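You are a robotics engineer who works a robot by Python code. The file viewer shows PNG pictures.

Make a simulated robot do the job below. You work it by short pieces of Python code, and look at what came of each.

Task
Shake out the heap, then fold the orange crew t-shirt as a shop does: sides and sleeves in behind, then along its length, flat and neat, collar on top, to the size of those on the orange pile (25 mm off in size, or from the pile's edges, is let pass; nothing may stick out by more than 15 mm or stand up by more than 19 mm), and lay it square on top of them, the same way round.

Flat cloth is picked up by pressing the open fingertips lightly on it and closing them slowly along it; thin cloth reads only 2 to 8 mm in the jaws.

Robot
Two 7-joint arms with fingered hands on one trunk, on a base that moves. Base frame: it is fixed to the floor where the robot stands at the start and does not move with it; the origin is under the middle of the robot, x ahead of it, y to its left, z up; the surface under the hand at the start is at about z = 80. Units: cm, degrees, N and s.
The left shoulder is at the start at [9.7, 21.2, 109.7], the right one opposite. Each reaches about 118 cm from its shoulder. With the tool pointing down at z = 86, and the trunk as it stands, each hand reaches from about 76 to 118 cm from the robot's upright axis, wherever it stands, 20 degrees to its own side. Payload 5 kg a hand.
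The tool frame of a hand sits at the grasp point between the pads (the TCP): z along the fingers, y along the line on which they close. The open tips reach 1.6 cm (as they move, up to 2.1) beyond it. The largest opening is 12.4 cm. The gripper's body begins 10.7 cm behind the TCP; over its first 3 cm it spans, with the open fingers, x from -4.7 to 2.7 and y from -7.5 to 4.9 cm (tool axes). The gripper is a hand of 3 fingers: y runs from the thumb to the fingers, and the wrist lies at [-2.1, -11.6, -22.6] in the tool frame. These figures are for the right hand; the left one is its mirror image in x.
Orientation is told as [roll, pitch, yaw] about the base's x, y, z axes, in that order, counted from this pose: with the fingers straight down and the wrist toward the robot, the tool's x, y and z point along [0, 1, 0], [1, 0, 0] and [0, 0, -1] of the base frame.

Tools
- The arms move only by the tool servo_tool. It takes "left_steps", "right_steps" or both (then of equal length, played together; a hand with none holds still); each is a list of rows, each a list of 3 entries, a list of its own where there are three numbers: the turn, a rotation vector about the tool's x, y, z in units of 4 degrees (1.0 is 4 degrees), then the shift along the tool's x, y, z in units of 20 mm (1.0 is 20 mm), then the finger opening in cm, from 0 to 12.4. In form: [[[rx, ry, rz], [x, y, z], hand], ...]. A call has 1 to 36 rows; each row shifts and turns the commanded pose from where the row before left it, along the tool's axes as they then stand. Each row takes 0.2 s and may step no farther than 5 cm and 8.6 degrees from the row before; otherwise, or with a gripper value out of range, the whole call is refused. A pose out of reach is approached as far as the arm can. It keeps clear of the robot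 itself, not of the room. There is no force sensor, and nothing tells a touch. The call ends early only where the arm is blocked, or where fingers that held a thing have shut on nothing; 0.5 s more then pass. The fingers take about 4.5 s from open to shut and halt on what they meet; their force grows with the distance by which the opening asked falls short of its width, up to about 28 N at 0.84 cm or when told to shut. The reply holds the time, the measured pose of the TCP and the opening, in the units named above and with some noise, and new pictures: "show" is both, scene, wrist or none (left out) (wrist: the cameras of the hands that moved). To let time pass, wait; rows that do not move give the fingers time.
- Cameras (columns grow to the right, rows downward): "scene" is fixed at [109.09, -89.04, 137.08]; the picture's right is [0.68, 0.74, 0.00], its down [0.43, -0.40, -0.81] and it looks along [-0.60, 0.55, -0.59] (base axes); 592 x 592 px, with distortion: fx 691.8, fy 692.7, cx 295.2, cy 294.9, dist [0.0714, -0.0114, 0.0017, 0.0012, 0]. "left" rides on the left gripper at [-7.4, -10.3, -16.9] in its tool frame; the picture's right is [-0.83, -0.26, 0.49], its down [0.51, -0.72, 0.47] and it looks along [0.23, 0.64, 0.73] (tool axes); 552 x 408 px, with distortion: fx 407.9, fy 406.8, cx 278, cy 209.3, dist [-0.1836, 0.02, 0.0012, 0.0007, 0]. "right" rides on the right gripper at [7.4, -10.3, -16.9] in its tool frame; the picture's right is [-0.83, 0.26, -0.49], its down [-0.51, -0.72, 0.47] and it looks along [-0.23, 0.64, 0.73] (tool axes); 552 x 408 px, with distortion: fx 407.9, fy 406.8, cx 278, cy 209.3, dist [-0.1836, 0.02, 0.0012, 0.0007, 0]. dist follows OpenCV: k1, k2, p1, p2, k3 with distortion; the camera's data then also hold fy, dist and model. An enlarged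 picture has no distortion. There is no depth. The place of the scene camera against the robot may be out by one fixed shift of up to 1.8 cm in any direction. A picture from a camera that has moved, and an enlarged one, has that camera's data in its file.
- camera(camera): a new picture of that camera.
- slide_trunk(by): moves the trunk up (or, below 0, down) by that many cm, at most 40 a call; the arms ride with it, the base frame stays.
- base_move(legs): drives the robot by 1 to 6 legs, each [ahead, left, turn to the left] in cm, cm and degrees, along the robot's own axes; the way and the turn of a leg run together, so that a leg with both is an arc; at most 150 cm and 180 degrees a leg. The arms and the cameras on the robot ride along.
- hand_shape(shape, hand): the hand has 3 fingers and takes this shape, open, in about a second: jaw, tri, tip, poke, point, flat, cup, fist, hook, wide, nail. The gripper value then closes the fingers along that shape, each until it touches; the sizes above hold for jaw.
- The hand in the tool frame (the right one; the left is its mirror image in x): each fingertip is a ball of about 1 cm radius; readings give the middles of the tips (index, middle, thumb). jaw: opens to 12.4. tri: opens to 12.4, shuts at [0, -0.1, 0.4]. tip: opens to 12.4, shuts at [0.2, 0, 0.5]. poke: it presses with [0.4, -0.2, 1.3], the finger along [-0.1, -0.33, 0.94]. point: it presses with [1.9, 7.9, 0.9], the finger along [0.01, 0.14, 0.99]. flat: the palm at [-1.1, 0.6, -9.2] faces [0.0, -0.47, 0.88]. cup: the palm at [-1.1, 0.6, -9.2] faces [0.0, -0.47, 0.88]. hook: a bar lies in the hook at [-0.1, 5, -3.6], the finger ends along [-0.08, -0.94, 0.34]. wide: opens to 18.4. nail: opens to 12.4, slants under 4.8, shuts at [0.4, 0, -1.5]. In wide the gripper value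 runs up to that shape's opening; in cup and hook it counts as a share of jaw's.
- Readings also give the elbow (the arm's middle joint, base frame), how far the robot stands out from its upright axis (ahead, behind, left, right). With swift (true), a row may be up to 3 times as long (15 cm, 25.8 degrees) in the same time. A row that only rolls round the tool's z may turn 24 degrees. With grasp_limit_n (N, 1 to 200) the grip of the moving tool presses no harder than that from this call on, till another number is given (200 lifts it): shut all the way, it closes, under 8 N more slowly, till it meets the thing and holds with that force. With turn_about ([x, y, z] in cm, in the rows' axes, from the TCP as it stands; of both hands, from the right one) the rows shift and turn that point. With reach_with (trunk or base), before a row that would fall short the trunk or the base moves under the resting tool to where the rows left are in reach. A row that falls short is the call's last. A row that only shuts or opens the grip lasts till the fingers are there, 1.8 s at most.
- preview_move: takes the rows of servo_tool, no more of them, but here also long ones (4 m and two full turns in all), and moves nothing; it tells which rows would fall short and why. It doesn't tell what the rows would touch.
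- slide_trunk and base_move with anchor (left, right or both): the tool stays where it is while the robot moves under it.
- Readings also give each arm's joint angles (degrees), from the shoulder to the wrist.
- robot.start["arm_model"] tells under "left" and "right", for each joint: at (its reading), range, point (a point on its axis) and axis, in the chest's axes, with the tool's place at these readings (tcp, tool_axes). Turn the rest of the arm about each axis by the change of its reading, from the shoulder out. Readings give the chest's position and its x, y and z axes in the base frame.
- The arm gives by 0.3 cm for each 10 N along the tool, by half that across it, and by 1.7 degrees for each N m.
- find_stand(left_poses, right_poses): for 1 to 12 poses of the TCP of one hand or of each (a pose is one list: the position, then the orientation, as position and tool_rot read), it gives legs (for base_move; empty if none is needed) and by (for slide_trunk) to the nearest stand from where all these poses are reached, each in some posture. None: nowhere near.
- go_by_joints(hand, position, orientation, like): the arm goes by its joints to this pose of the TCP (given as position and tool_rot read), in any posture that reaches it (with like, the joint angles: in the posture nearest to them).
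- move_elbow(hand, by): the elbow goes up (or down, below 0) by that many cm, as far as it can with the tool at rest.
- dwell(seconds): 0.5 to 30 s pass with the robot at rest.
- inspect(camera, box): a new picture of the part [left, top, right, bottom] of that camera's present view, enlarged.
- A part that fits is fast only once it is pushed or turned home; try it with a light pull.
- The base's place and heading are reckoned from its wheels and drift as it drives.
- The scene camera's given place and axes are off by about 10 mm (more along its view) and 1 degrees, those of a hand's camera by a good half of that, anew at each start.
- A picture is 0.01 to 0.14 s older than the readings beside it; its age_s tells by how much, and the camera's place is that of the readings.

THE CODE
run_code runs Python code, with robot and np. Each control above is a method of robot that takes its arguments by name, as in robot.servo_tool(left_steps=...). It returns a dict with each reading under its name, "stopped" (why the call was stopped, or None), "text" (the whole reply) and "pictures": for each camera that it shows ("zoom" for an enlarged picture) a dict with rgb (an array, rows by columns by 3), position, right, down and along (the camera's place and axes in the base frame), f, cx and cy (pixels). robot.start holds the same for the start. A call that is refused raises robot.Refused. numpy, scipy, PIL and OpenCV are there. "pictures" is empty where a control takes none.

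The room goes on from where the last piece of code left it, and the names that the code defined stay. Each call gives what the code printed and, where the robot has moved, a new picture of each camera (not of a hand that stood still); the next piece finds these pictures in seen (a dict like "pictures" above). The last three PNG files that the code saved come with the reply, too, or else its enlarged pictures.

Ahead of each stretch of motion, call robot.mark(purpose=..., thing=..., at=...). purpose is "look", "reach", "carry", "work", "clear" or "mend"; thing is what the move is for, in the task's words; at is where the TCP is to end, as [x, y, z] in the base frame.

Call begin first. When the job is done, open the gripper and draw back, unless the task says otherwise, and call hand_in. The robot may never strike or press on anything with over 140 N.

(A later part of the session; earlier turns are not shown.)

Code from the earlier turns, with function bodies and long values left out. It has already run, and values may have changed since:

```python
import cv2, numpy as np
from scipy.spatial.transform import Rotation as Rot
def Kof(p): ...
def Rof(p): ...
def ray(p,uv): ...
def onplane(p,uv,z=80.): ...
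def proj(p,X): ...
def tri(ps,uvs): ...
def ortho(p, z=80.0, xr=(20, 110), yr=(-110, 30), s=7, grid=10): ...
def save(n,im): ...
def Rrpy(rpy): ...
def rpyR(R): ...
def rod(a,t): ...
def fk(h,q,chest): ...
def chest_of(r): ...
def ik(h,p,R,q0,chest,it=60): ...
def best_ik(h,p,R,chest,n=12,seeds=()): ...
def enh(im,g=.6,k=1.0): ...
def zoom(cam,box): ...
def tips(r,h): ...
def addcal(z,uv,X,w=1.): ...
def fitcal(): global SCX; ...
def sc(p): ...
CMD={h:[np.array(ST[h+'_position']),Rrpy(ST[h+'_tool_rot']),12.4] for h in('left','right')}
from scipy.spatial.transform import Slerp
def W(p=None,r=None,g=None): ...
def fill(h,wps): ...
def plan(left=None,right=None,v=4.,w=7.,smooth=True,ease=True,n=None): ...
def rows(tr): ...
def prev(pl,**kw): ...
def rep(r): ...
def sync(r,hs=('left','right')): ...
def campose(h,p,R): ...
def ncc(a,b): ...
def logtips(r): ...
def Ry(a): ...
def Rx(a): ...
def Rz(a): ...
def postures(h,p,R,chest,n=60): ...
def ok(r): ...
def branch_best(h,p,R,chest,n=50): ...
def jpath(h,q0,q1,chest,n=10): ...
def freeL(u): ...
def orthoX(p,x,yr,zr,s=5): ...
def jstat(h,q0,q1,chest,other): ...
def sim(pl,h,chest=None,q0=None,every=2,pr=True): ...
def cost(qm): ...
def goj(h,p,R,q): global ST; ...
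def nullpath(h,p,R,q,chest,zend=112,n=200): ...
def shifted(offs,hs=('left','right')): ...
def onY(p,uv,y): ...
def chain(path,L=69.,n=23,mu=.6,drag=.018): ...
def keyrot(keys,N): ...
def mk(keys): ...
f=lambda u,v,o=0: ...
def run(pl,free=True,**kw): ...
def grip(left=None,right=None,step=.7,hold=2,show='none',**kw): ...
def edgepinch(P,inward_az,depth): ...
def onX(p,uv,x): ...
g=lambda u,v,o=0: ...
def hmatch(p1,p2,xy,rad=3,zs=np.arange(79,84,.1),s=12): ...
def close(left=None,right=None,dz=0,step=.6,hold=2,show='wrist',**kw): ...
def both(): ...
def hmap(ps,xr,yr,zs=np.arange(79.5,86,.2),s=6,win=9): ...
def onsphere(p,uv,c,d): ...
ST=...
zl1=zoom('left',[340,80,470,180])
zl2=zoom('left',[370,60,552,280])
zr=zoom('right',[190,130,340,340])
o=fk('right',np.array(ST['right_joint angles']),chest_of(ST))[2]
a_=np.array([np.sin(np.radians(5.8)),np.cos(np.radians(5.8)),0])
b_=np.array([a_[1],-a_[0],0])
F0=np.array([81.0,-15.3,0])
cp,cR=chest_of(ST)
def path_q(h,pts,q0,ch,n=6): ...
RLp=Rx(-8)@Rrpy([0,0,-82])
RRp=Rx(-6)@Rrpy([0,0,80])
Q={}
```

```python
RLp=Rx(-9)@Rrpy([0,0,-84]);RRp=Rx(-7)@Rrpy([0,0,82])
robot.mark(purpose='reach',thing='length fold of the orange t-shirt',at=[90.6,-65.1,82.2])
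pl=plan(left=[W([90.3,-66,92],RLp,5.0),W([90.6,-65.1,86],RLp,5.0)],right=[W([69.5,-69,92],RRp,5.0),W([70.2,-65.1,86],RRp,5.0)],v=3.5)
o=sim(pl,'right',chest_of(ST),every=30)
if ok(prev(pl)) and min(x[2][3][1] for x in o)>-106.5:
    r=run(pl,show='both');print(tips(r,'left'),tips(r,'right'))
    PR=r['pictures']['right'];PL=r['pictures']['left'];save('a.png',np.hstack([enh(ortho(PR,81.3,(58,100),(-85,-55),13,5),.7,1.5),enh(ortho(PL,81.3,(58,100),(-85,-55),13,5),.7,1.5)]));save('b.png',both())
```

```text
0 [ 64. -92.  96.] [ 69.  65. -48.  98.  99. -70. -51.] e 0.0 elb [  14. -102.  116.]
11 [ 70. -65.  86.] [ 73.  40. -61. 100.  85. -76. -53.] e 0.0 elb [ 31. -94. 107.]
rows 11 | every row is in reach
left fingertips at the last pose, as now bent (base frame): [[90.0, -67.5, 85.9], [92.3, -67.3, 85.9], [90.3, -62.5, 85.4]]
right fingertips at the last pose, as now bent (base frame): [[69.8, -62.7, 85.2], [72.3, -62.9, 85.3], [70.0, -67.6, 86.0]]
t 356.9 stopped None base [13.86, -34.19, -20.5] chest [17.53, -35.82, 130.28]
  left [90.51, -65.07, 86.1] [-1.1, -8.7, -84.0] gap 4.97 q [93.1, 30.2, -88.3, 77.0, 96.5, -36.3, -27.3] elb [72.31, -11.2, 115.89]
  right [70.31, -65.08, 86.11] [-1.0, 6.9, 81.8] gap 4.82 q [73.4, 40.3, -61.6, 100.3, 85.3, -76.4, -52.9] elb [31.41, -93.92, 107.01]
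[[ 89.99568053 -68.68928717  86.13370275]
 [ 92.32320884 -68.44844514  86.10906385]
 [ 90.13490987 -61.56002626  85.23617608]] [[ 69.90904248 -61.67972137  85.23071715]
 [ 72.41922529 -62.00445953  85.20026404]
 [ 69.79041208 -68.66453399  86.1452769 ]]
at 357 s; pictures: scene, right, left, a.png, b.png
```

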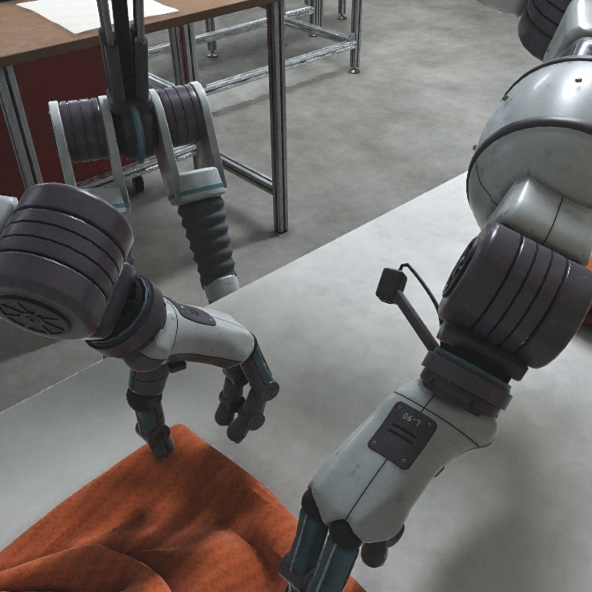

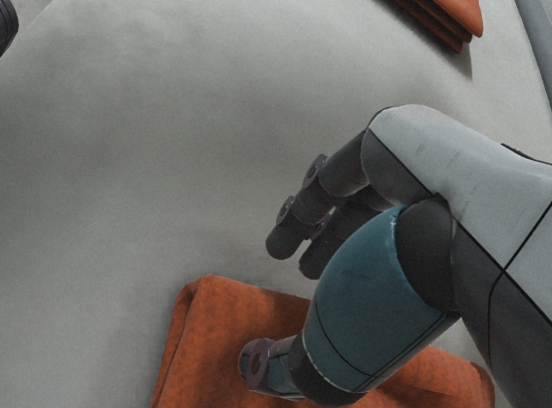

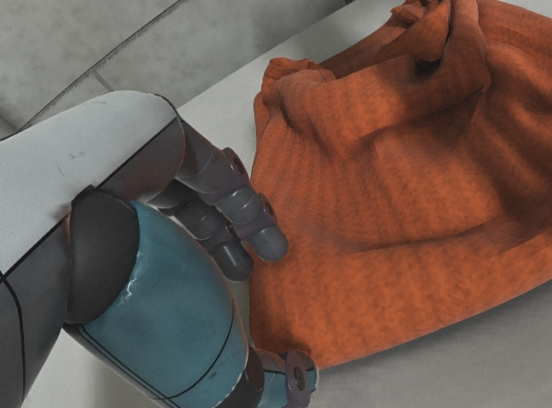

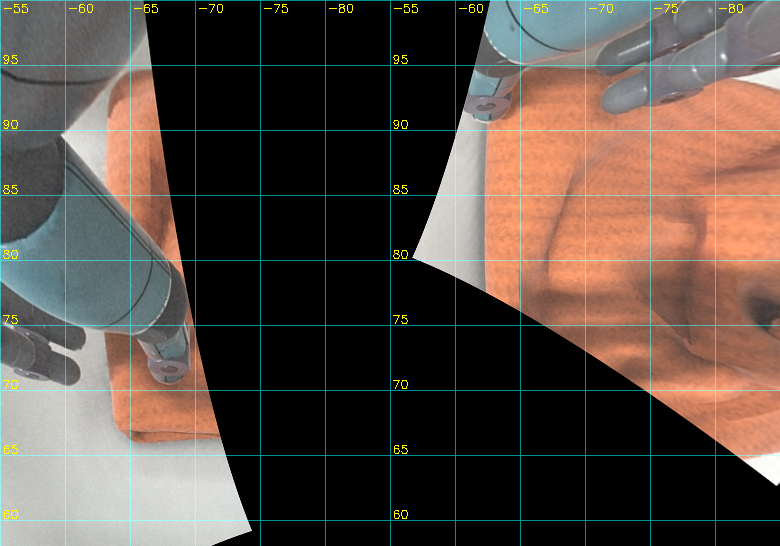

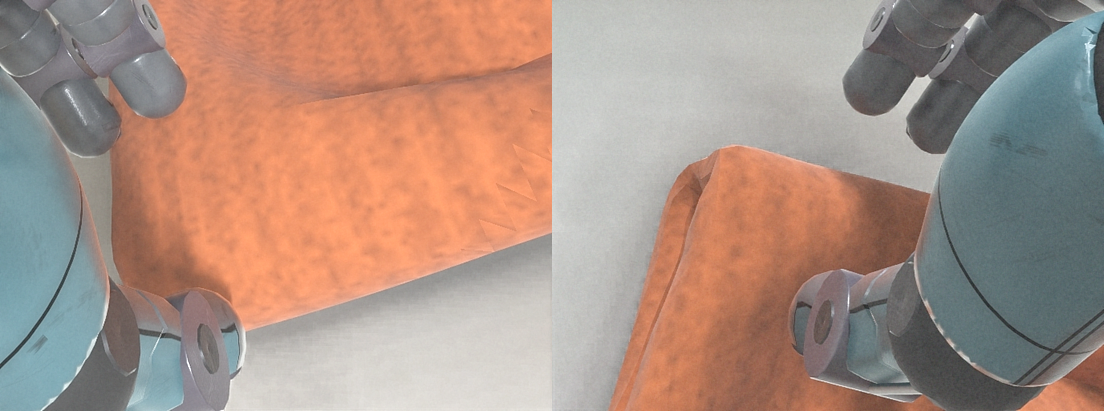

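```python
pl=plan(left=[W([90.6,-64.3,84.3],RLp,5.0),W([90.6,-64.3,82.05],RLp,5.0)],right=[W([70.2,-64.7,84.1],RRp,5.0),W([70.2,-64.7,81.7],RRp,5.0)],v=1.3)
for h in pl:pl[h]=pl[h]+[pl[h][-1]]
r=run(pl,free=False,show='wrist');print(tips(r,'left'),tips(r,'right'))
save('a.png',both())
```

```text
t 358.0 stopped None base [13.86, -34.19, -20.5] chest [17.44, -35.77, 130.37]
  left [90.6, -64.27, 82.31] [-1.0, -8.7, -84.0] gap 5.0 q [90.3, 29.7, -88.3, 74.7, 97.4, -34.6, -31.0] elb [71.69, -11.31, 113.89]
  right [70.2, -64.63, 81.84] [-1.1, 6.9, 81.8] gap 4.86 q [70.7, 39.3, -62.7, 98.0, 83.3, -73.7, -55.1] elb [30.9, -92.99, 105.31]
[[ 90.08657953 -67.88942877  82.34216835]
 [ 92.41408299 -67.64796819  82.32156648]
 [ 90.25882163 -60.88268726  81.48525171]] [[ 69.7998388  -61.23002285  80.95918992]
 [ 72.31013811 -61.55424165  80.933122  ]
 [ 69.68110319 -68.21463415  81.87527228]]
at 358 s; pictures: scene, right, left, a.png
```

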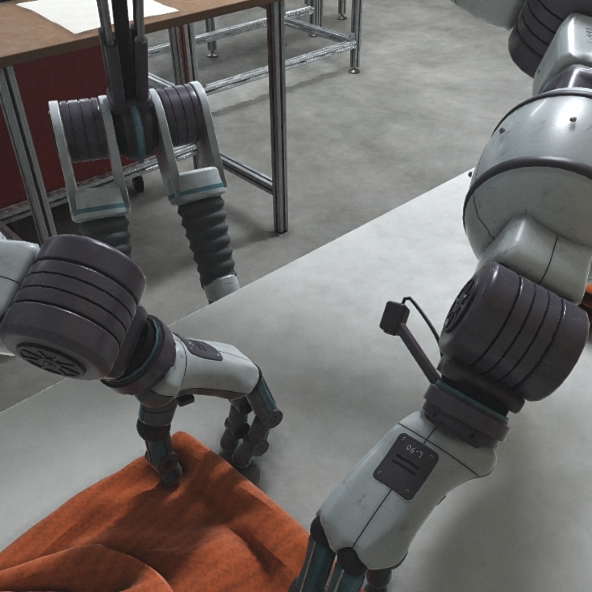

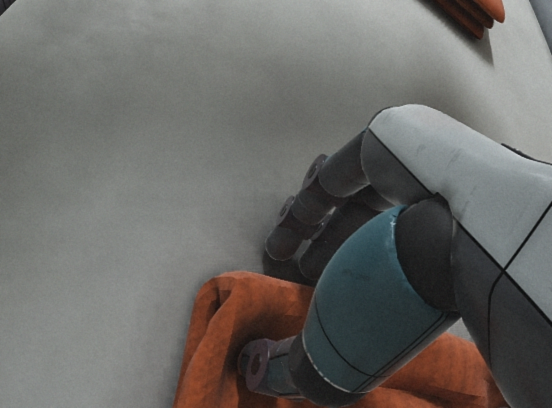

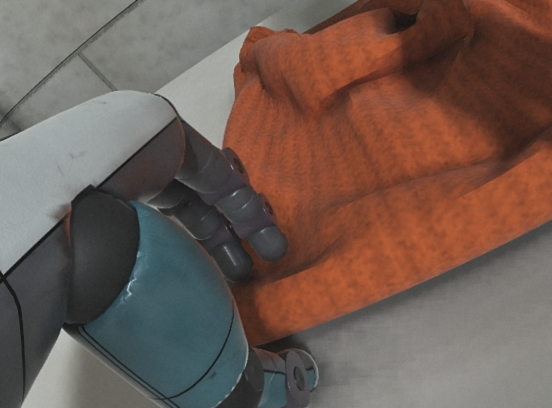

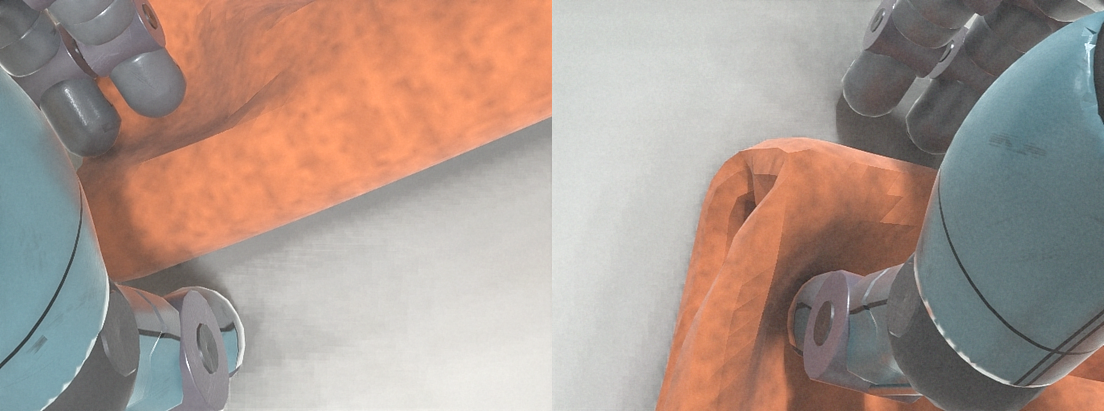

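```python
r=close(left=[0,-0.9,-0.05],right=[0,-0.9,-0.05],show='none',quiet=True)
robot.mark(purpose='carry',thing='folded orange t-shirt',at=[90.6,-52,123])
pl=plan(left=[W([90.7,-65.2,90],RLp,0)],right=[W([70.1,-65.6,89.7],RRp,0)],v=2.2)
for h in pl:pl[h]=pl[h]+[pl[h][-1]]
r=run(pl,free=False,show='both')
save('a.png',both())
```

```text
t 362.3 stopped None base [13.87, -34.19, -20.5] chest [17.54, -35.84, 130.37]
  left [90.71, -65.19, 89.96] [-1.0, -8.8, -84.0] gap 0.83 q [95.4, 31.0, -87.7, 78.9, 96.2, -38.3, -25.0] elb [72.8, -10.71, 117.81]
  right [70.08, -65.67, 89.65] [-1.1, 6.8, 81.8] gap 1.01 q [74.6, 41.1, -59.7, 102.1, 86.8, -78.9, -51.4] elb [31.3, -94.6, 108.2]
at 363 s; pictures: scene, right, left, a.png
```

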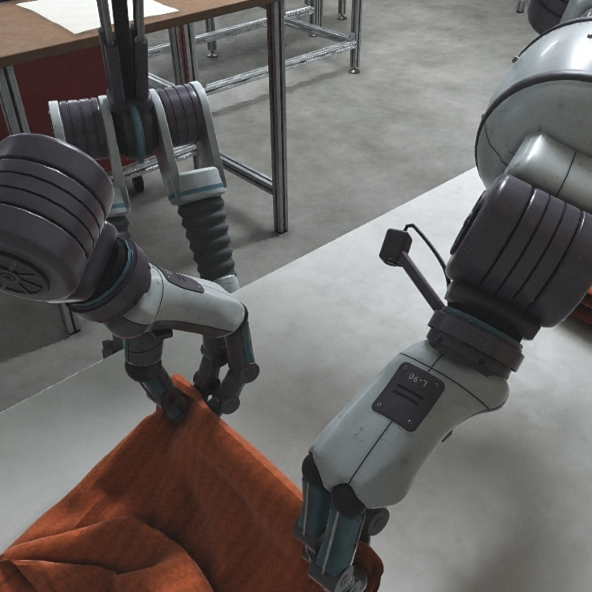

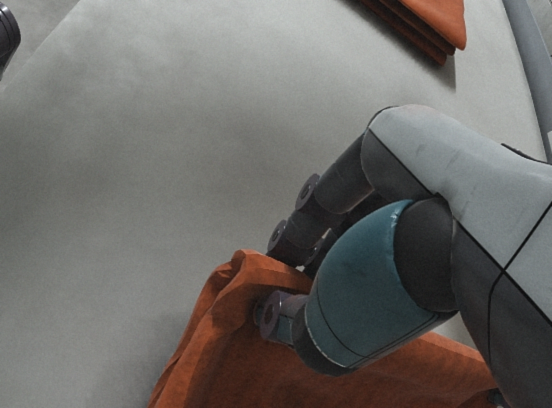

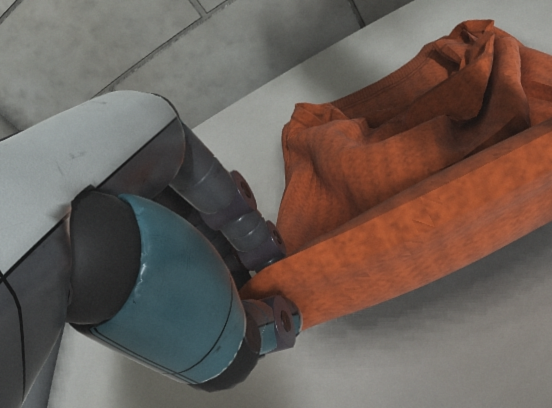

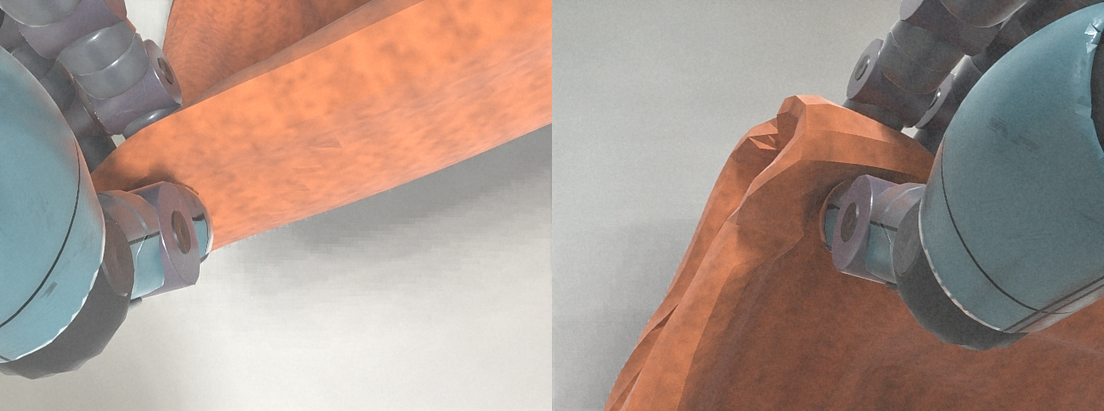

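```python
RLq=Rx(-3)@Rrpy([0,0,-84]);RRq=Rx(-3)@Rrpy([0,0,82])
pl=plan(left=[W([90.8,-65,106],RLp,0),W([90.8,-57,122.5],RLq,0)],right=[W([70.0,-65.4,105.7],RRp,0),W([70.0,-57.4,122.2],RRq,0)],v=3.2)
for h in pl:pl[h]=pl[h]+[pl[h][-1]]*3
o=sim(pl,'right',chest_of(ST),every=30)
if ok(prev(pl)) and min(x[2][3][1] for x in o)>-106.5:
    r=run(pl,free=False,show='both')
```

```text
0 [ 70. -66.  90.] [ 75.  41. -60. 102.  87. -79. -51.] e 0.0 elb [ 31. -95. 108.]
14 [ 70. -57. 122.] [ 97.  33. -51. 105. 104. -94. -29.] e 0.0 elb [ 42. -93. 122.]
rows 14 | every row is in reach
left fingertips at the last pose, as now bent (base frame): [[90.3, -58.6, 122.1], [92.5, -58.3, 122.1], [90.5, -56.1, 122.3]]
right fingertips at the last pose, as now bent (base frame): [[69.3, -55.8, 121.5], [71.7, -56.2, 121.6], [69.7, -58.3, 122.1]]
t 366.0 stopped None base [13.86, -34.19, -20.5] chest [17.53, -35.76, 130.38]
  left [90.77, -57.0, 122.53] [-0.4, -2.9, -83.8] gap 0.79 q [118.6, 38.2, -82.6, 86.0, 105.7, -63.5, -16.1] elb [72.89, -5.19, 134.92]
  right [69.92, -57.34, 122.12] [-0.5, 3.2, 81.8] gap 1.01 q [97.9, 32.9, -51.8, 105.3, 104.2, -93.1, -29.4] elb [42.09, -92.7, 121.91]
at 366 s; pictures: scene, right, left
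```

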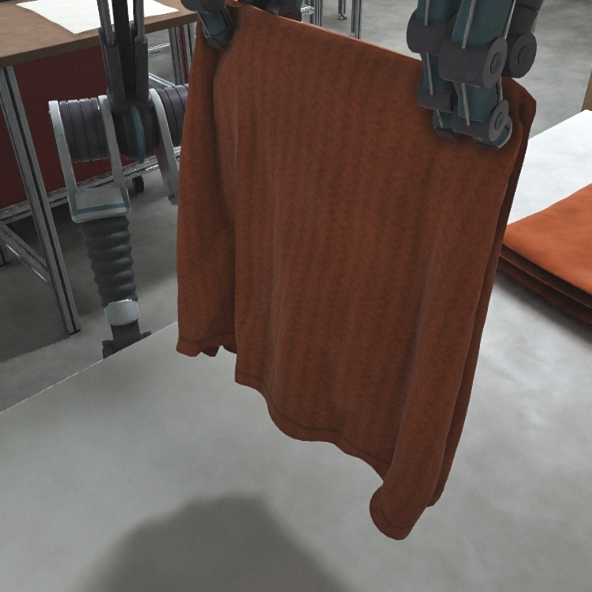

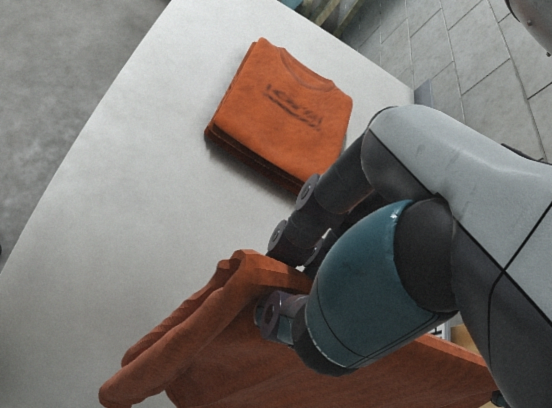

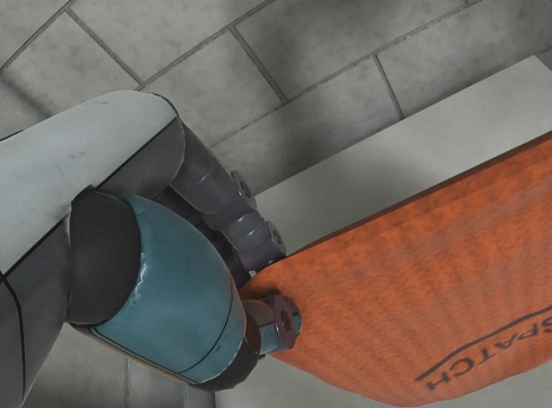

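```python
PS=sc(robot.camera(camera='scene')['pictures']['scene']);PR=robot.camera(camera='right')['pictures']['right'];PL=robot.camera(camera='left')['pictures']['left']
save('a.png',enh(zoom('scene',[160,280,480,560])['rgb'],.55,1.6));save('b.png',enh(zoom('right',[80,240,320,408])['rgb'],.6,1.5));save('c.png',enh(zoom('left',[260,200,552,408])['rgb'],.7,1.3))
print(tri([PS,PR],[[177,350],[100,400]]))
print(onY(PS,[[177,350],[237,380],[300,440],[400,540],[435,505],[535,100],[198,30]],-58.5))
```

```text
(array([ 65.50323664, -63.54152044,  92.39375818]), [np.float64(0.5072257671893795), np.float64(0.5072257671893879)])
[[ 55.50948206 -58.5         82.72668627]
 [ 67.1054198  -58.5         86.00756479]
 [ 76.83457591 -58.5         84.81547603]
 [ 89.71773973 -58.5         82.70151032]
 [ 92.52239043 -58.5         90.40887861]
 [ 93.96345511 -58.5        123.79625048]
 [ 65.7950976  -58.5        121.31833978]]
at 369 s; pictures: a.png, b.png, c.png
```

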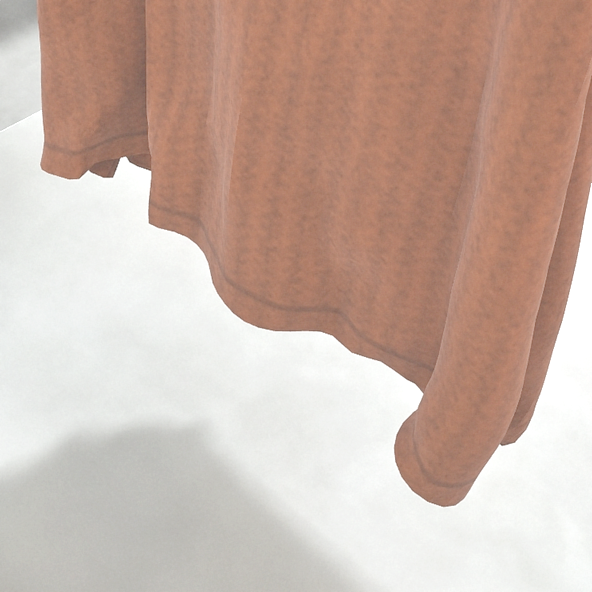

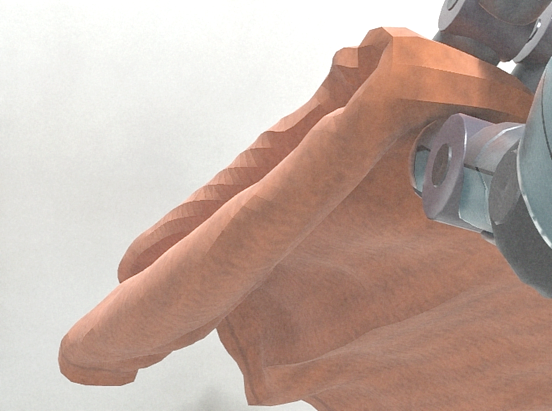

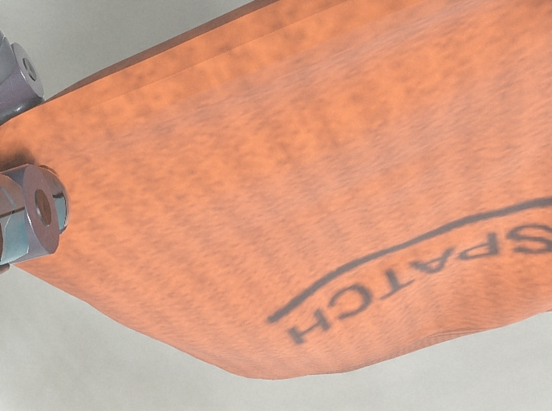

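```python
sp=robot.start['pictures'];print({k:(np.round(v['position'],1),np.round(v['along'],2)) for k,v in sp.items()})
save('a.png',np.hstack([enh(sp['left']['rgb'],.7,1.2),enh(sp['right']['rgb'],.7,1.2)]));save('b.png',sp['scene']['rgb']);save('c.png',enh(zoom('right',[130,0,450,230])['rgb'],.7,1.2))
print(proj(PS,[[62,65,131],[62,65,80],[62,65,0],[14,16,0],[14,50,0],[93,38,140]]))
print({k:v for k,v in robot.start.items() if 'elbow' in k or 'position' in k})
```

```text
{'scene': (array([109.1, -89. , 137.1]), array([-0.6 ,  0.55, -0.59])), 'right': (array([ 39.9, -57.5, 124. ]), array([ 0.64, -0.24, -0.73])), 'left': (array([ 57.8, -20.3, 120.8]), array([ 0.64,  0.23, -0.73]))}
[[  811.21032448  -213.32511213]
 [  692.29347676   103.98887406]
 [  593.00614354   384.81863808]
 [  343.32713808   379.36287706]
 [  420.44515367   326.9549214 ]
 [-1000.         -1000.        ]]
{'left_position': [68.1, -12.95, 103.95], 'left_elbow': [55.3, 32.93, 118.99], 'right_position': [50.23, -65.06, 107.12], 'right_elbow': [-1.6, -54.01, 142.91], 'chest position': [8.06, 0.03, 110.91]}
at 372 s; pictures: a.png, b.png, c.png
```

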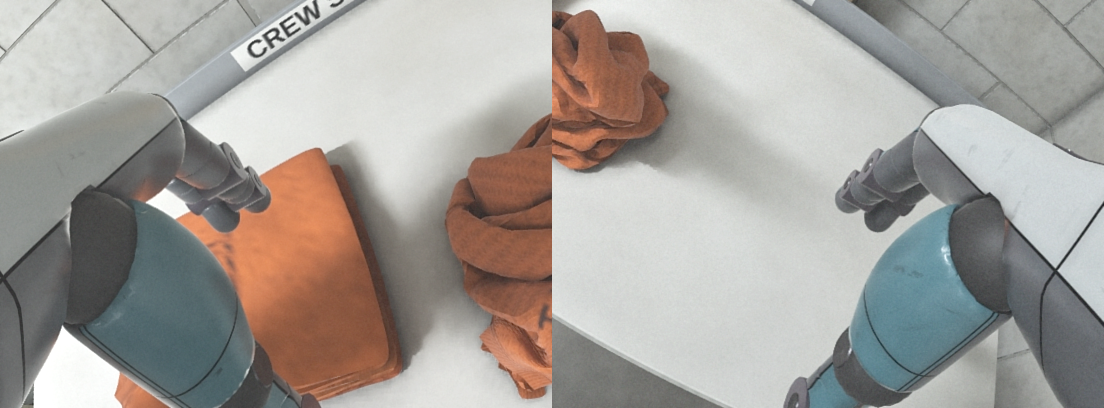

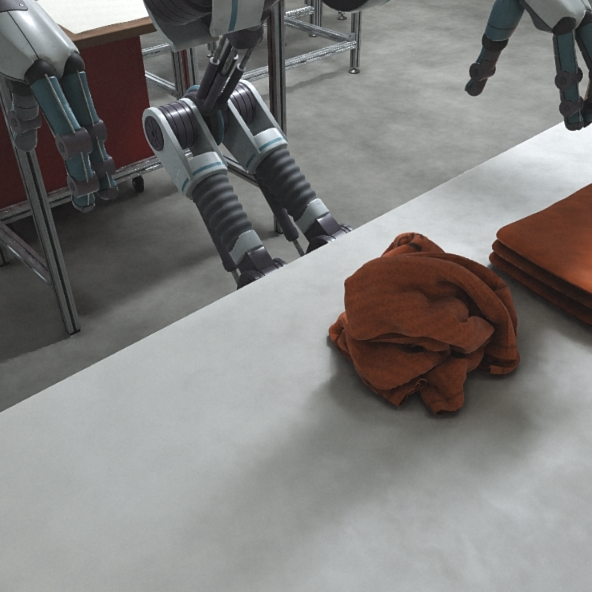

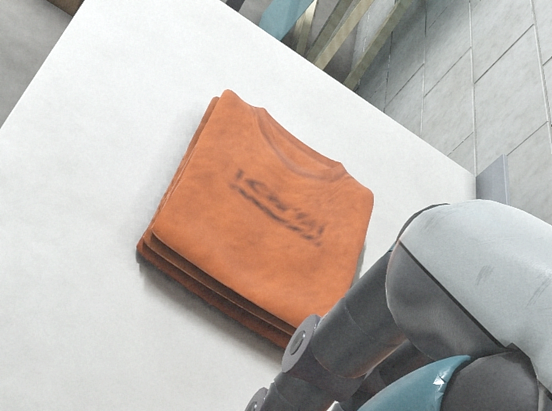

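```python
PRa=PR;PSa=PS
robot.mark(purpose='carry',thing='folded orange t-shirt',at=[90.8,-7,122.5])
hd=np.radians(-20.5)
r=robot.base_move(legs=[[50*np.sin(hd),50*np.cos(hd),0]]);ST=r;sync(r);rep(r)
print(r['text'][:300])
```

```text
t 376.7 stopped None base [14.21, 14.91, -20.0] chest [17.83, 13.68, 130.37]
  left [91.14, -7.33, 122.45] [-0.4, -2.9, -83.6] gap 0.79 q [118.6, 38.3, -82.6, 86.1, 105.6, -63.5, -16.0] elb [73.09, 44.61, 134.91]
  right [70.3, -7.76, 122.07] [-0.5, 3.1, 82.0] gap 1.01 q [97.8, 33.0, -51.8, 105.2, 104.2, -93.1, -29.4] elb [42.6, -43.1, 121.9]
time: 376.7
left_position: [91.14, -7.33, 122.45]
left_tool_rot: [-0.4, -2.9, -83.6]
left_finger_gap: 0.79
left_shape: jaw
left_fingertips: [[-0.69, 1.49, 0.44], [1.53, 1.35, 0.45], [-0.23, -0.87, 0.22]]
left_joint angles: [118.6, 38.3, -82.6, 86.1, 105.6, -63.5, -16.0]
left_elbow: [73.09, 44.61, 13
at 377 s; pictures: scene, right, left
```

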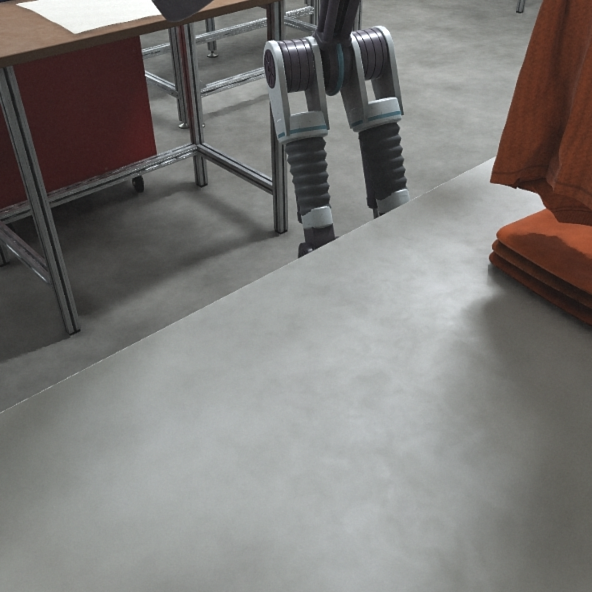

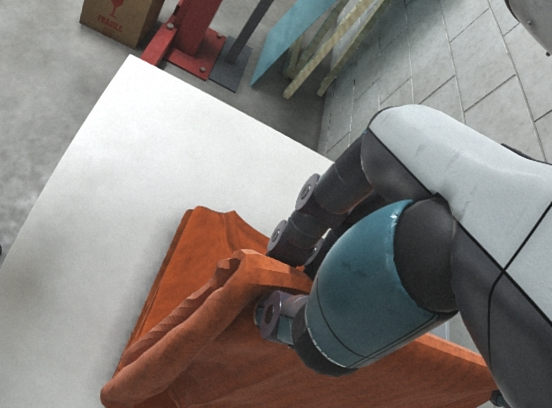

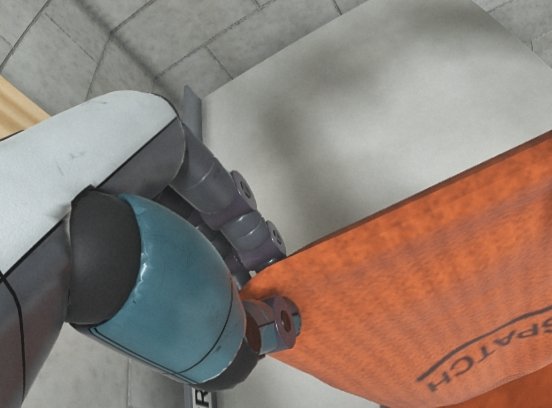

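```python
PR=robot.camera(camera='right')['pictures']['right'];PL=robot.camera(camera='left')['pictures']['left'];PS=sc(robot.camera(camera='scene')['pictures']['scene'])
print(onplane(PR,[[185,52],[232,60],[252,85],[288,98],[135,47]],0).round(),onplane(PR,[[130,55],[330,160]],80).round(1))
save('a.png',np.hstack([enh(ortho(PR,85,(60,104),(-24,28),11,5),.7,1.2),enh(ortho(PRa,85,(60,104),(-24,28),11,5),.7,1.2)]))
save('b.png',enh(zoom('right',[110,190,310,340])['rgb'],.7,1.2))
```

```text
[[ 52. 151.   0.]
 [ 76. 163.   0.]
 [ 91. 153.   0.]
 [112. 158.   0.]
 [ 31. 137.   0.]] [[48.5 46.8 80. ]
 [96.4 46.5 80. ]]
at 378 s; pictures: a.png, b.png
```

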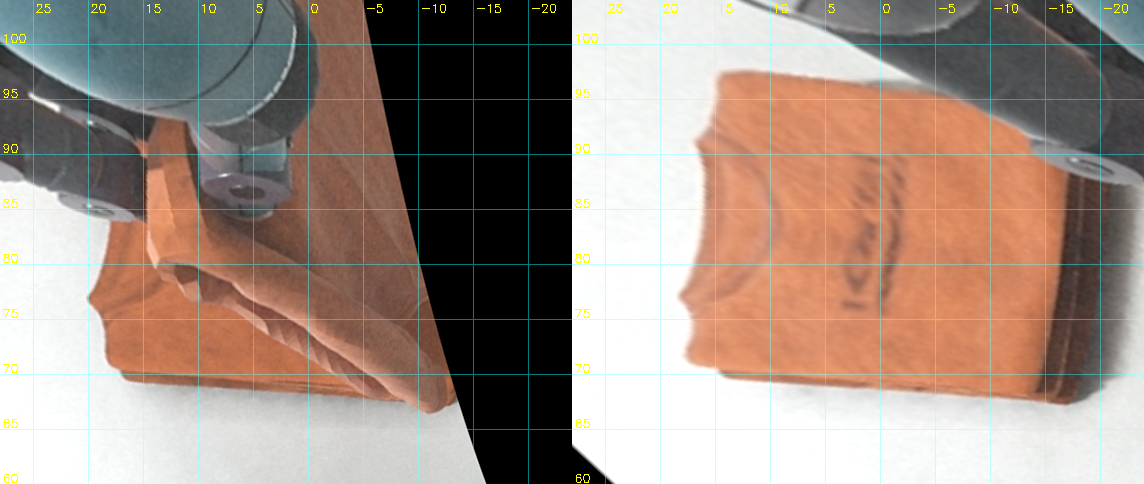

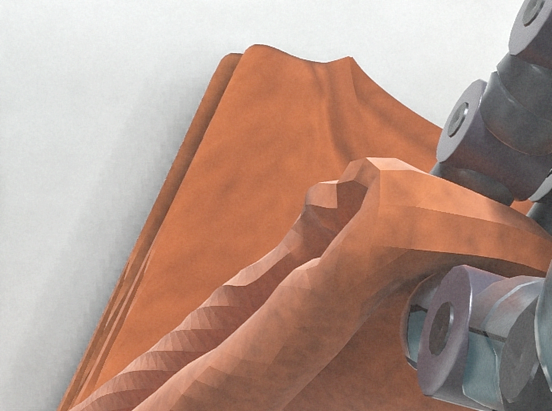

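```python
F0=np.array([81.05,-14.7,0]);Rt=Rz(-6.2)
Pc=(CMD['left'][0]+CMD['right'][0])/2;OFFS={h:Rt@(CMD[h][0]-Pc) for h in CMD};RT={h:Rt@CMD[h][1] for h in CMD}
def PP(s,z,lat=.5,g=0,dR=np.eye(3)):
    c=F0+s*a_+lat*b_+[0,0,z];return {h:W(c+OFFS[h],dR@RT[h],g) for h in CMD}
def plan2(L,**kw): return plan(left=[x['left'] for x in L],right=[x['right'] for x in L],**kw)
robot.mark(purpose='carry',thing='folded orange t-shirt (onto the orange pile)',at=[91.9,-13.7,88])
pl=plan2([PP(36,122.4),PP(41.5,119.5),PP(41,114.5)],v=3)
for h in pl:pl[h]=pl[h]+[pl[h][-1]]*2
sim(pl,'left',chest_of(ST),every=30);sim(pl,'right',chest_of(ST),every=30)
if ok(prev(pl)):
    r=run(pl,free=False,show='both')
    PR=r['pictures']['right'];PL=r['pictures']['left']
```

```text
0 [ 91.  -7. 122.] [119.  38. -83.  86. 106. -63. -16.] e 0.0 elb [ 73.  44. 135.]
18 [ 96.  25. 115.] [109.  65. -78.  87. 119. -73. -50.] e 0.0 elb [ 63.  64. 129.]
0 [ 70.  -8. 122.] [ 98.  33. -52. 105. 104. -93. -29.] e 0.0 elb [ 43. -43. 122.]
18 [ 75.  27. 114.] [100.   1. -69.  96.  83. -78.  -6.] e 0.0 elb [ 57. -21. 122.]
rows 18 | every row is in reach
left fingertips at the last pose, as now bent (base frame): [[95.4, 23.7, 114.3], [97.6, 23.9, 114.3], [95.9, 26.1, 114.5]]
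right fingertips at the last pose, as now bent (base frame): [[75.0, 28.7, 113.7], [77.3, 28.0, 113.8], [75.1, 26.2, 114.3]]
t 383.1 stopped None base [14.21, 14.94, -20.0] chest [17.82, 13.79, 130.45]
  left [96.14, 25.18, 114.74] [-0.7, -3.0, -89.7] gap 0.79 q [109.0, 64.7, -78.1, 86.3, 118.8, -73.2, -50.1] elb [63.41, 64.12, 129.42]
  right [75.39, 27.07, 114.29] [-0.2, 3.1, 75.6] gap 1.01 q [99.9, 1.3, -68.3, 95.6, 82.8, -78.3, -5.5] elb [57.31, -20.9, 121.39]
at 383 s; pictures: scene, right, left
```

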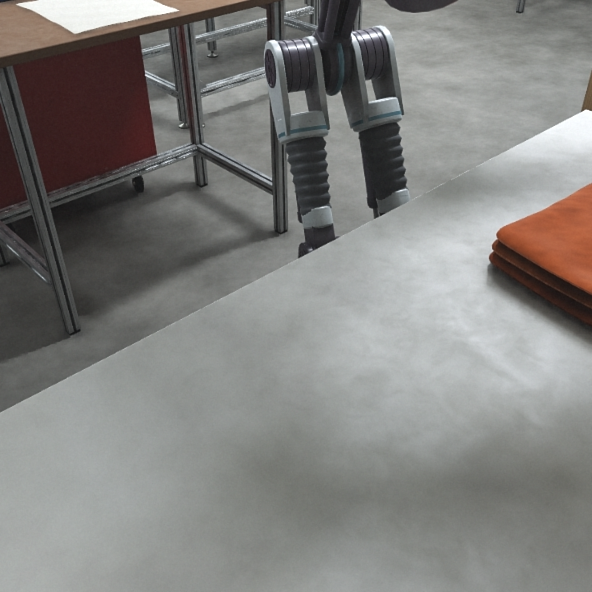

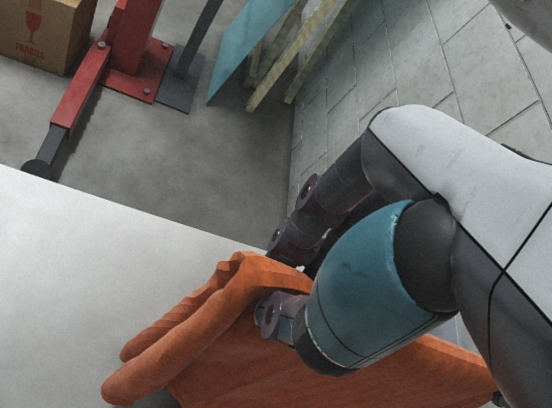

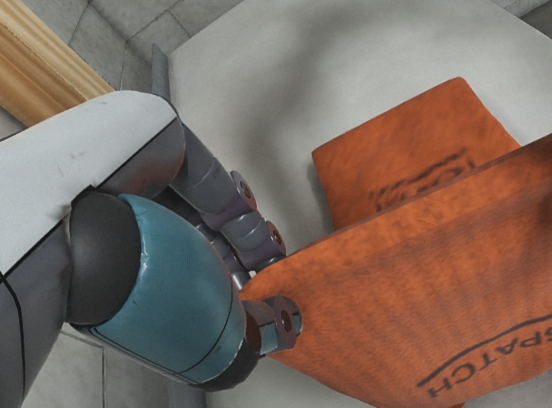

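```python
PL=robot.camera(camera='left')['pictures']['left'];PLb=PL
def sl(X): X=np.atleast_2d(X)-F0;return np.c_[X@a_,X@b_,X[:,2]].round(1)
print(sl(onplane(PL,[[312,152],[462,77],[335,228],[520,143]],84.6)))
save('a.png',enh(ortho(PL,84.6,(60,104),(-24,28),11,5),.7,1.2));save('b.png',enh(zoom('left',[300,300,552,408])['rgb'],.7,1.2))
print(sl(onplane(PL,[[420,408],[465,404]],82)))
```

```text
[[ -0.4  14.   84.6]
 [  0.  -13.5  84.6]
 [ 16.5  14.1  84.6]
 [ 16.9 -13.9  84.6]]
[[42.8 11.1 82. ]
 [44.   6.2 82. ]]
at 384 s; pictures: a.png, b.png
```

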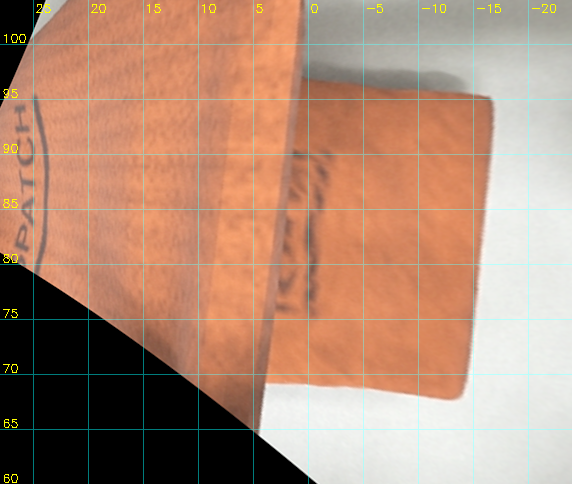

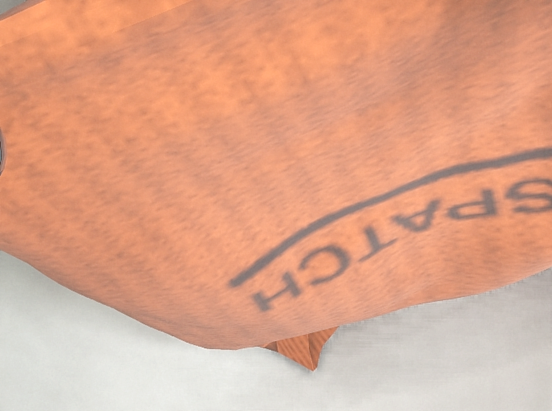

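```python
pl=plan2([PP(31,112.7,.6),PP(15,99.2,.6)],v=2.2)
if ok(prev(pl)):
    r=run(pl,free=False,show='both')
    PR=r['pictures']['right'];PL=r['pictures']['left']
```

```text
rows 15 | every row is in reach
left fingertips at the last pose, as now bent (base frame): [[92.8, -2.2, 99.0], [95.0, -2.0, 99.0], [93.3, 0.2, 99.2]]
right fingertips at the last pose, as now bent (base frame): [[72.4, 2.8, 98.4], [74.7, 2.1, 98.5], [72.5, 0.3, 98.9]]
t 387.5 stopped None base [14.21, 14.94, -20.0] chest [17.79, 13.81, 130.46]
  left [93.51, -0.73, 99.5] [-0.4, -3.2, -89.7] gap 0.79 q [101.3, 43.8, -84.5, 85.4, 105.5, -53.5, -36.1] elb [71.58, 49.19, 123.52]
  right [72.78, 1.22, 99.03] [-0.6, 3.2, 75.7] gap 1.01 q [85.1, 29.9, -66.5, 107.4, 84.5, -74.3, -26.1] elb [41.89, -39.88, 111.8]
at 388 s; pictures: scene, right, left
```

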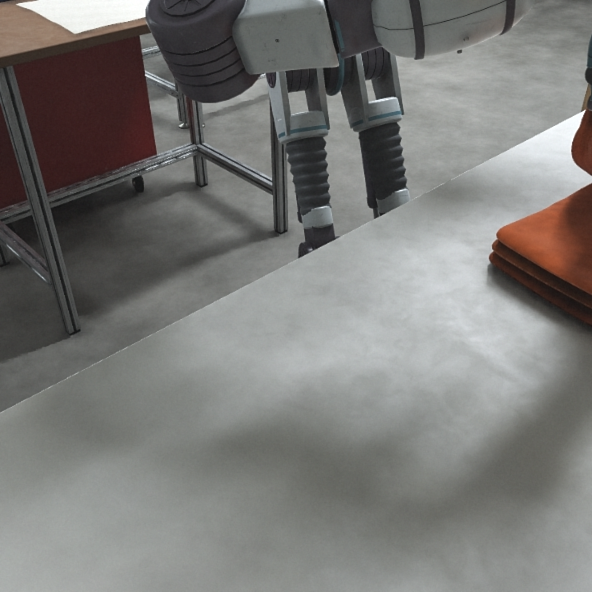

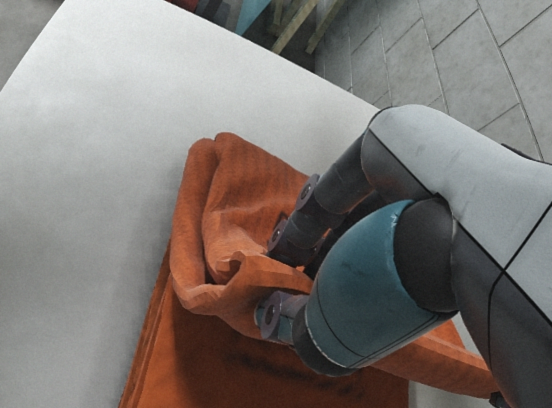

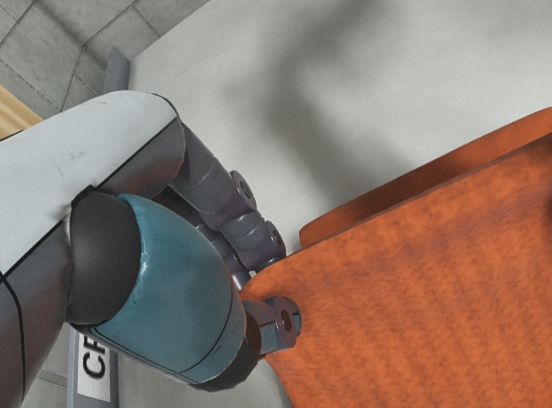

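```python
PR=robot.camera(camera='right')['pictures']['right']
save('a.png',enh(zoom('right',[130,110,360,340])['rgb'],.7,1.3));save('b.png',enh(ortho(PR,86.5,(60,104),(-14,32),12,5),.7,1.3));save('c.png',enh(zoom('scene',[470,70,592,240])['rgb'],.6,1.3))
print(sl(onplane(PR,[[190,148],[222,132],[172,235],[300,172]],86.5)))
```

```text
[[ 30.9 -15.8  86.5]
 [ 34.4 -13.5  86.5]
 [ 21.9 -14.6  86.5]
 [ 34.4  -4.3  86.5]]
at 388 s; pictures: a.png, b.png, c.png
```

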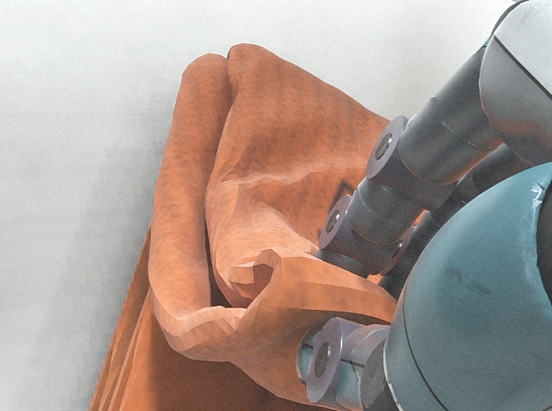

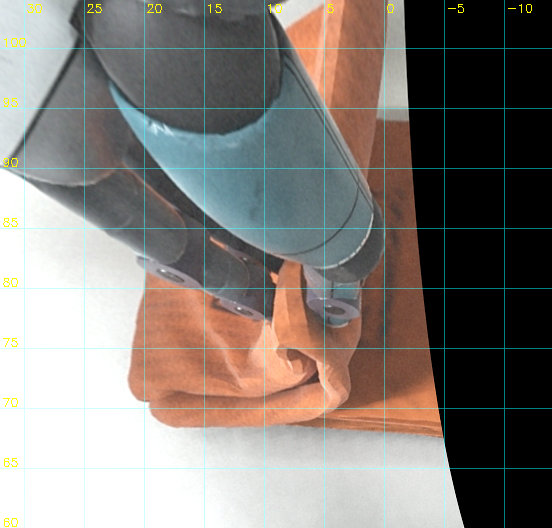

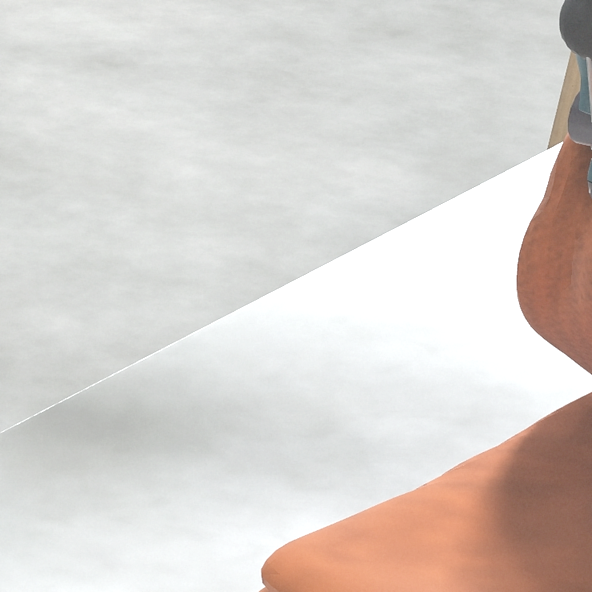

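```python
pl=plan2([PP(7,92.6,.7),PP(2.6,88.6,.7)],v=1.8)
if ok(prev(pl)):
    r=run(pl,free=False,show='both')
    PR=r['pictures']['right'];PL=r['pictures']['left']
    save('a.png',np.hstack([enh(ortho(PR,86.5,(60,104),(-22,28),11,5),.7,1.3),enh(ortho(PL,84.8,(60,104),(-22,28),11,5),.7,1.3)]));save('b.png',enh(zoom('scene',[450,150,592,330])['rgb'],.6,1.3))
```

```text
rows 10 | every row is in reach
left fingertips at the last pose, as now bent (base frame): [[91.7, -14.6, 88.4], [93.9, -14.4, 88.4], [92.2, -12.2, 88.6]]
right fingertips at the last pose, as now bent (base frame): [[71.2, -9.5, 87.8], [73.5, -10.2, 87.9], [71.3, -12.0, 88.3]]
t 390.1 stopped None base [14.21, 14.94, -20.0] chest [17.77, 13.84, 130.41]
  left [92.41, -13.02, 88.94] [-0.5, -3.2, -89.7] gap 0.79 q [96.4, 29.5, -88.2, 73.9, 101.2, -45.8, -35.0] elb [73.29, 37.8, 118.41]
  right [71.65, -11.12, 88.53] [-0.6, 3.1, 75.8] gap 1.01 q [77.0, 40.2, -65.9, 102.6, 87.1, -69.6, -43.5] elb [33.22, -44.6, 108.91]
at 390 s; pictures: scene, right, left, a.png, b.png
```

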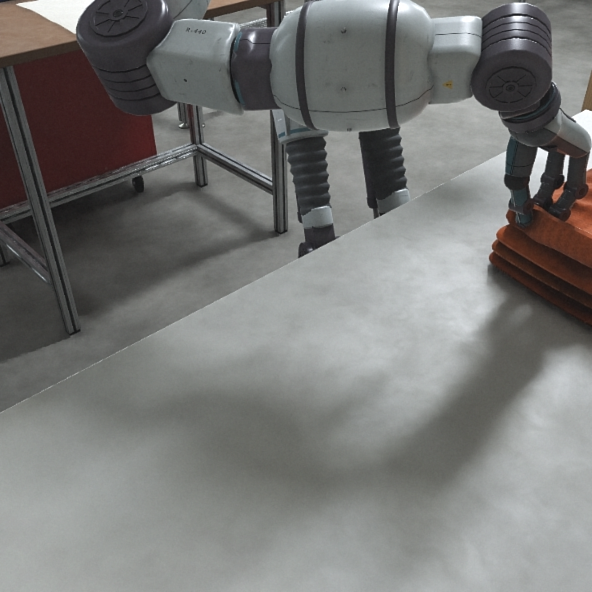

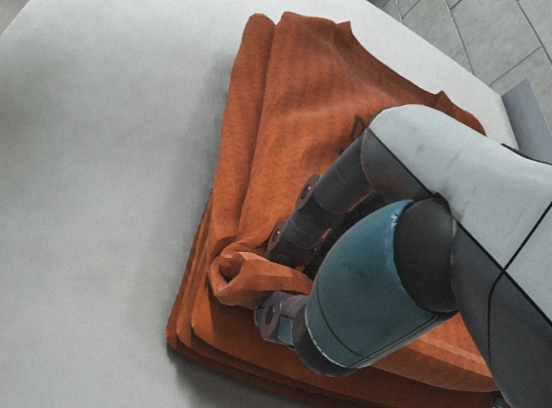

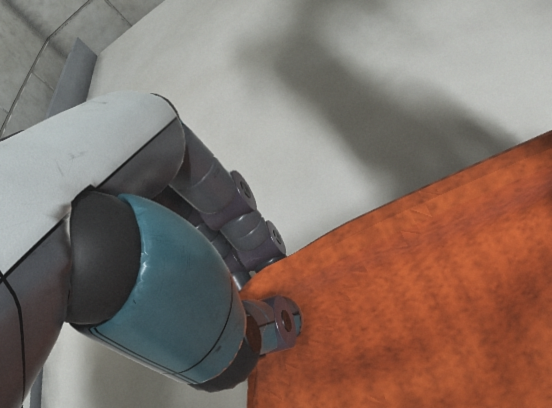

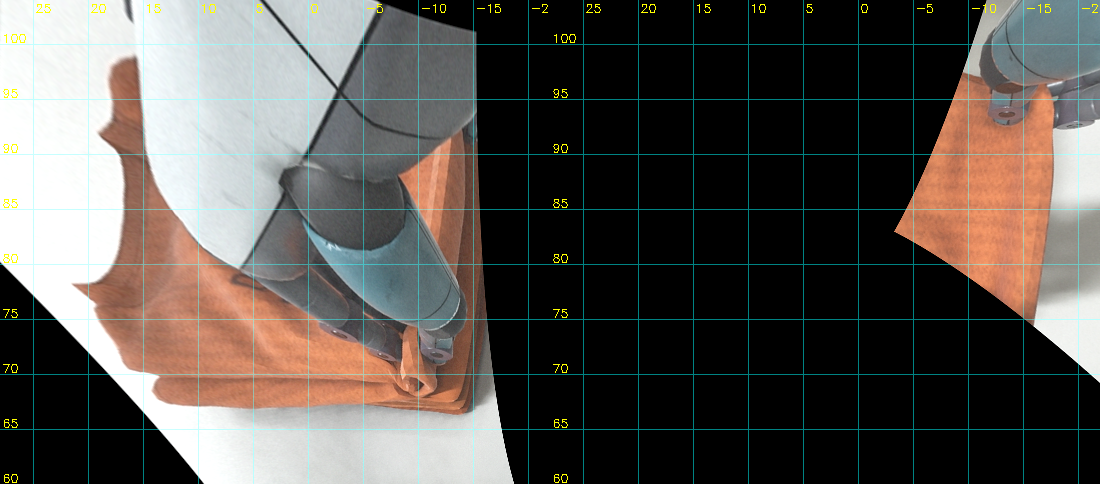

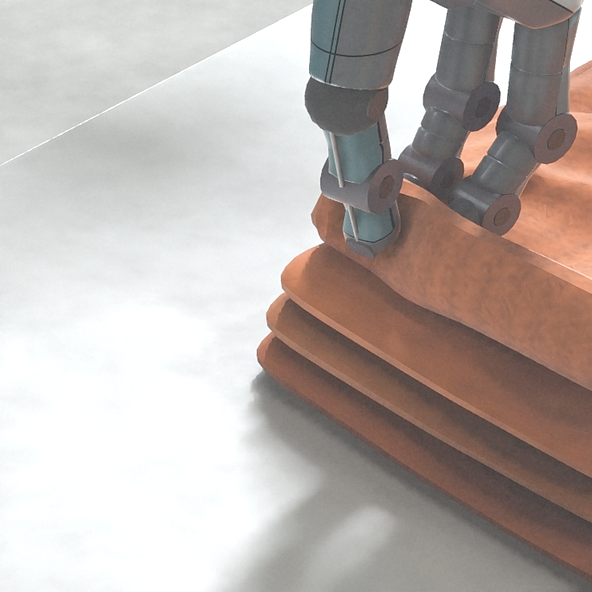

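```python
dR=Rot.from_rotvec(np.radians(22)*b_).as_matrix()
pl=plan2([PP(1.9,88.3,.7,0,dR)],v=1.,w=5)
if ok(prev(pl)):
    r=run(pl,free=False,quiet=True)
    r=grip(left=2.6,right=2.6,step=.7,hold=2,quiet=True)
    robot.mark(purpose='clear',thing='folded orange t-shirt',at=[91.5,-20,95])
    pl=plan2([PP(-2.0,88.9,.7,2.6,dR),PP(-5,92,.7,2.6,dR)],v=1.5)
    if ok(prev(pl)):
        r=run(pl,show='both')
        save('b.png',enh(zoom('scene',[450,150,592,330])['rgb'],.6,1.3))
```

```text
rows 5 | every row is in reach
left fingertips at the last pose, as now bent (base frame): [[91.6, -15.0, 87.6], [93.8, -14.8, 87.7], [92.1, -12.8, 88.6]]
right fingertips at the last pose, as now bent (base frame): [[71.2, -10.1, 88.1], [73.5, -10.8, 88.1], [71.3, -12.6, 87.7]]
rows 7 | every row is in reach
left fingertips at the last pose, as now bent (base frame): [[90.8, -22.5, 91.0], [93.2, -22.6, 91.1], [91.6, -18.2, 92.7]]
right fingertips at the last pose, as now bent (base frame): [[70.6, -16.2, 92.1], [73.0, -16.8, 92.0], [70.3, -20.8, 90.6]]
t 396.3 stopped None base [14.21, 14.94, -20.0] chest [17.85, 13.8, 130.33]
  left [91.52, -20.6, 92.25] [2.1, 19.0, -89.5] gap 2.66 q [106.5, 11.2, -97.4, 59.0, 95.4, -62.9, -24.0] elb [73.41, 22.09, 124.89]
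  right [70.85, -18.73, 91.83] [2.7, -18.5, 75.3] gap 2.56 q [69.2, 47.2, -53.7, 94.7, 113.3, -68.8, -65.6] elb [26.2, -47.1, 107.79]
at 396 s; pictures: scene, right, left, b.png
```

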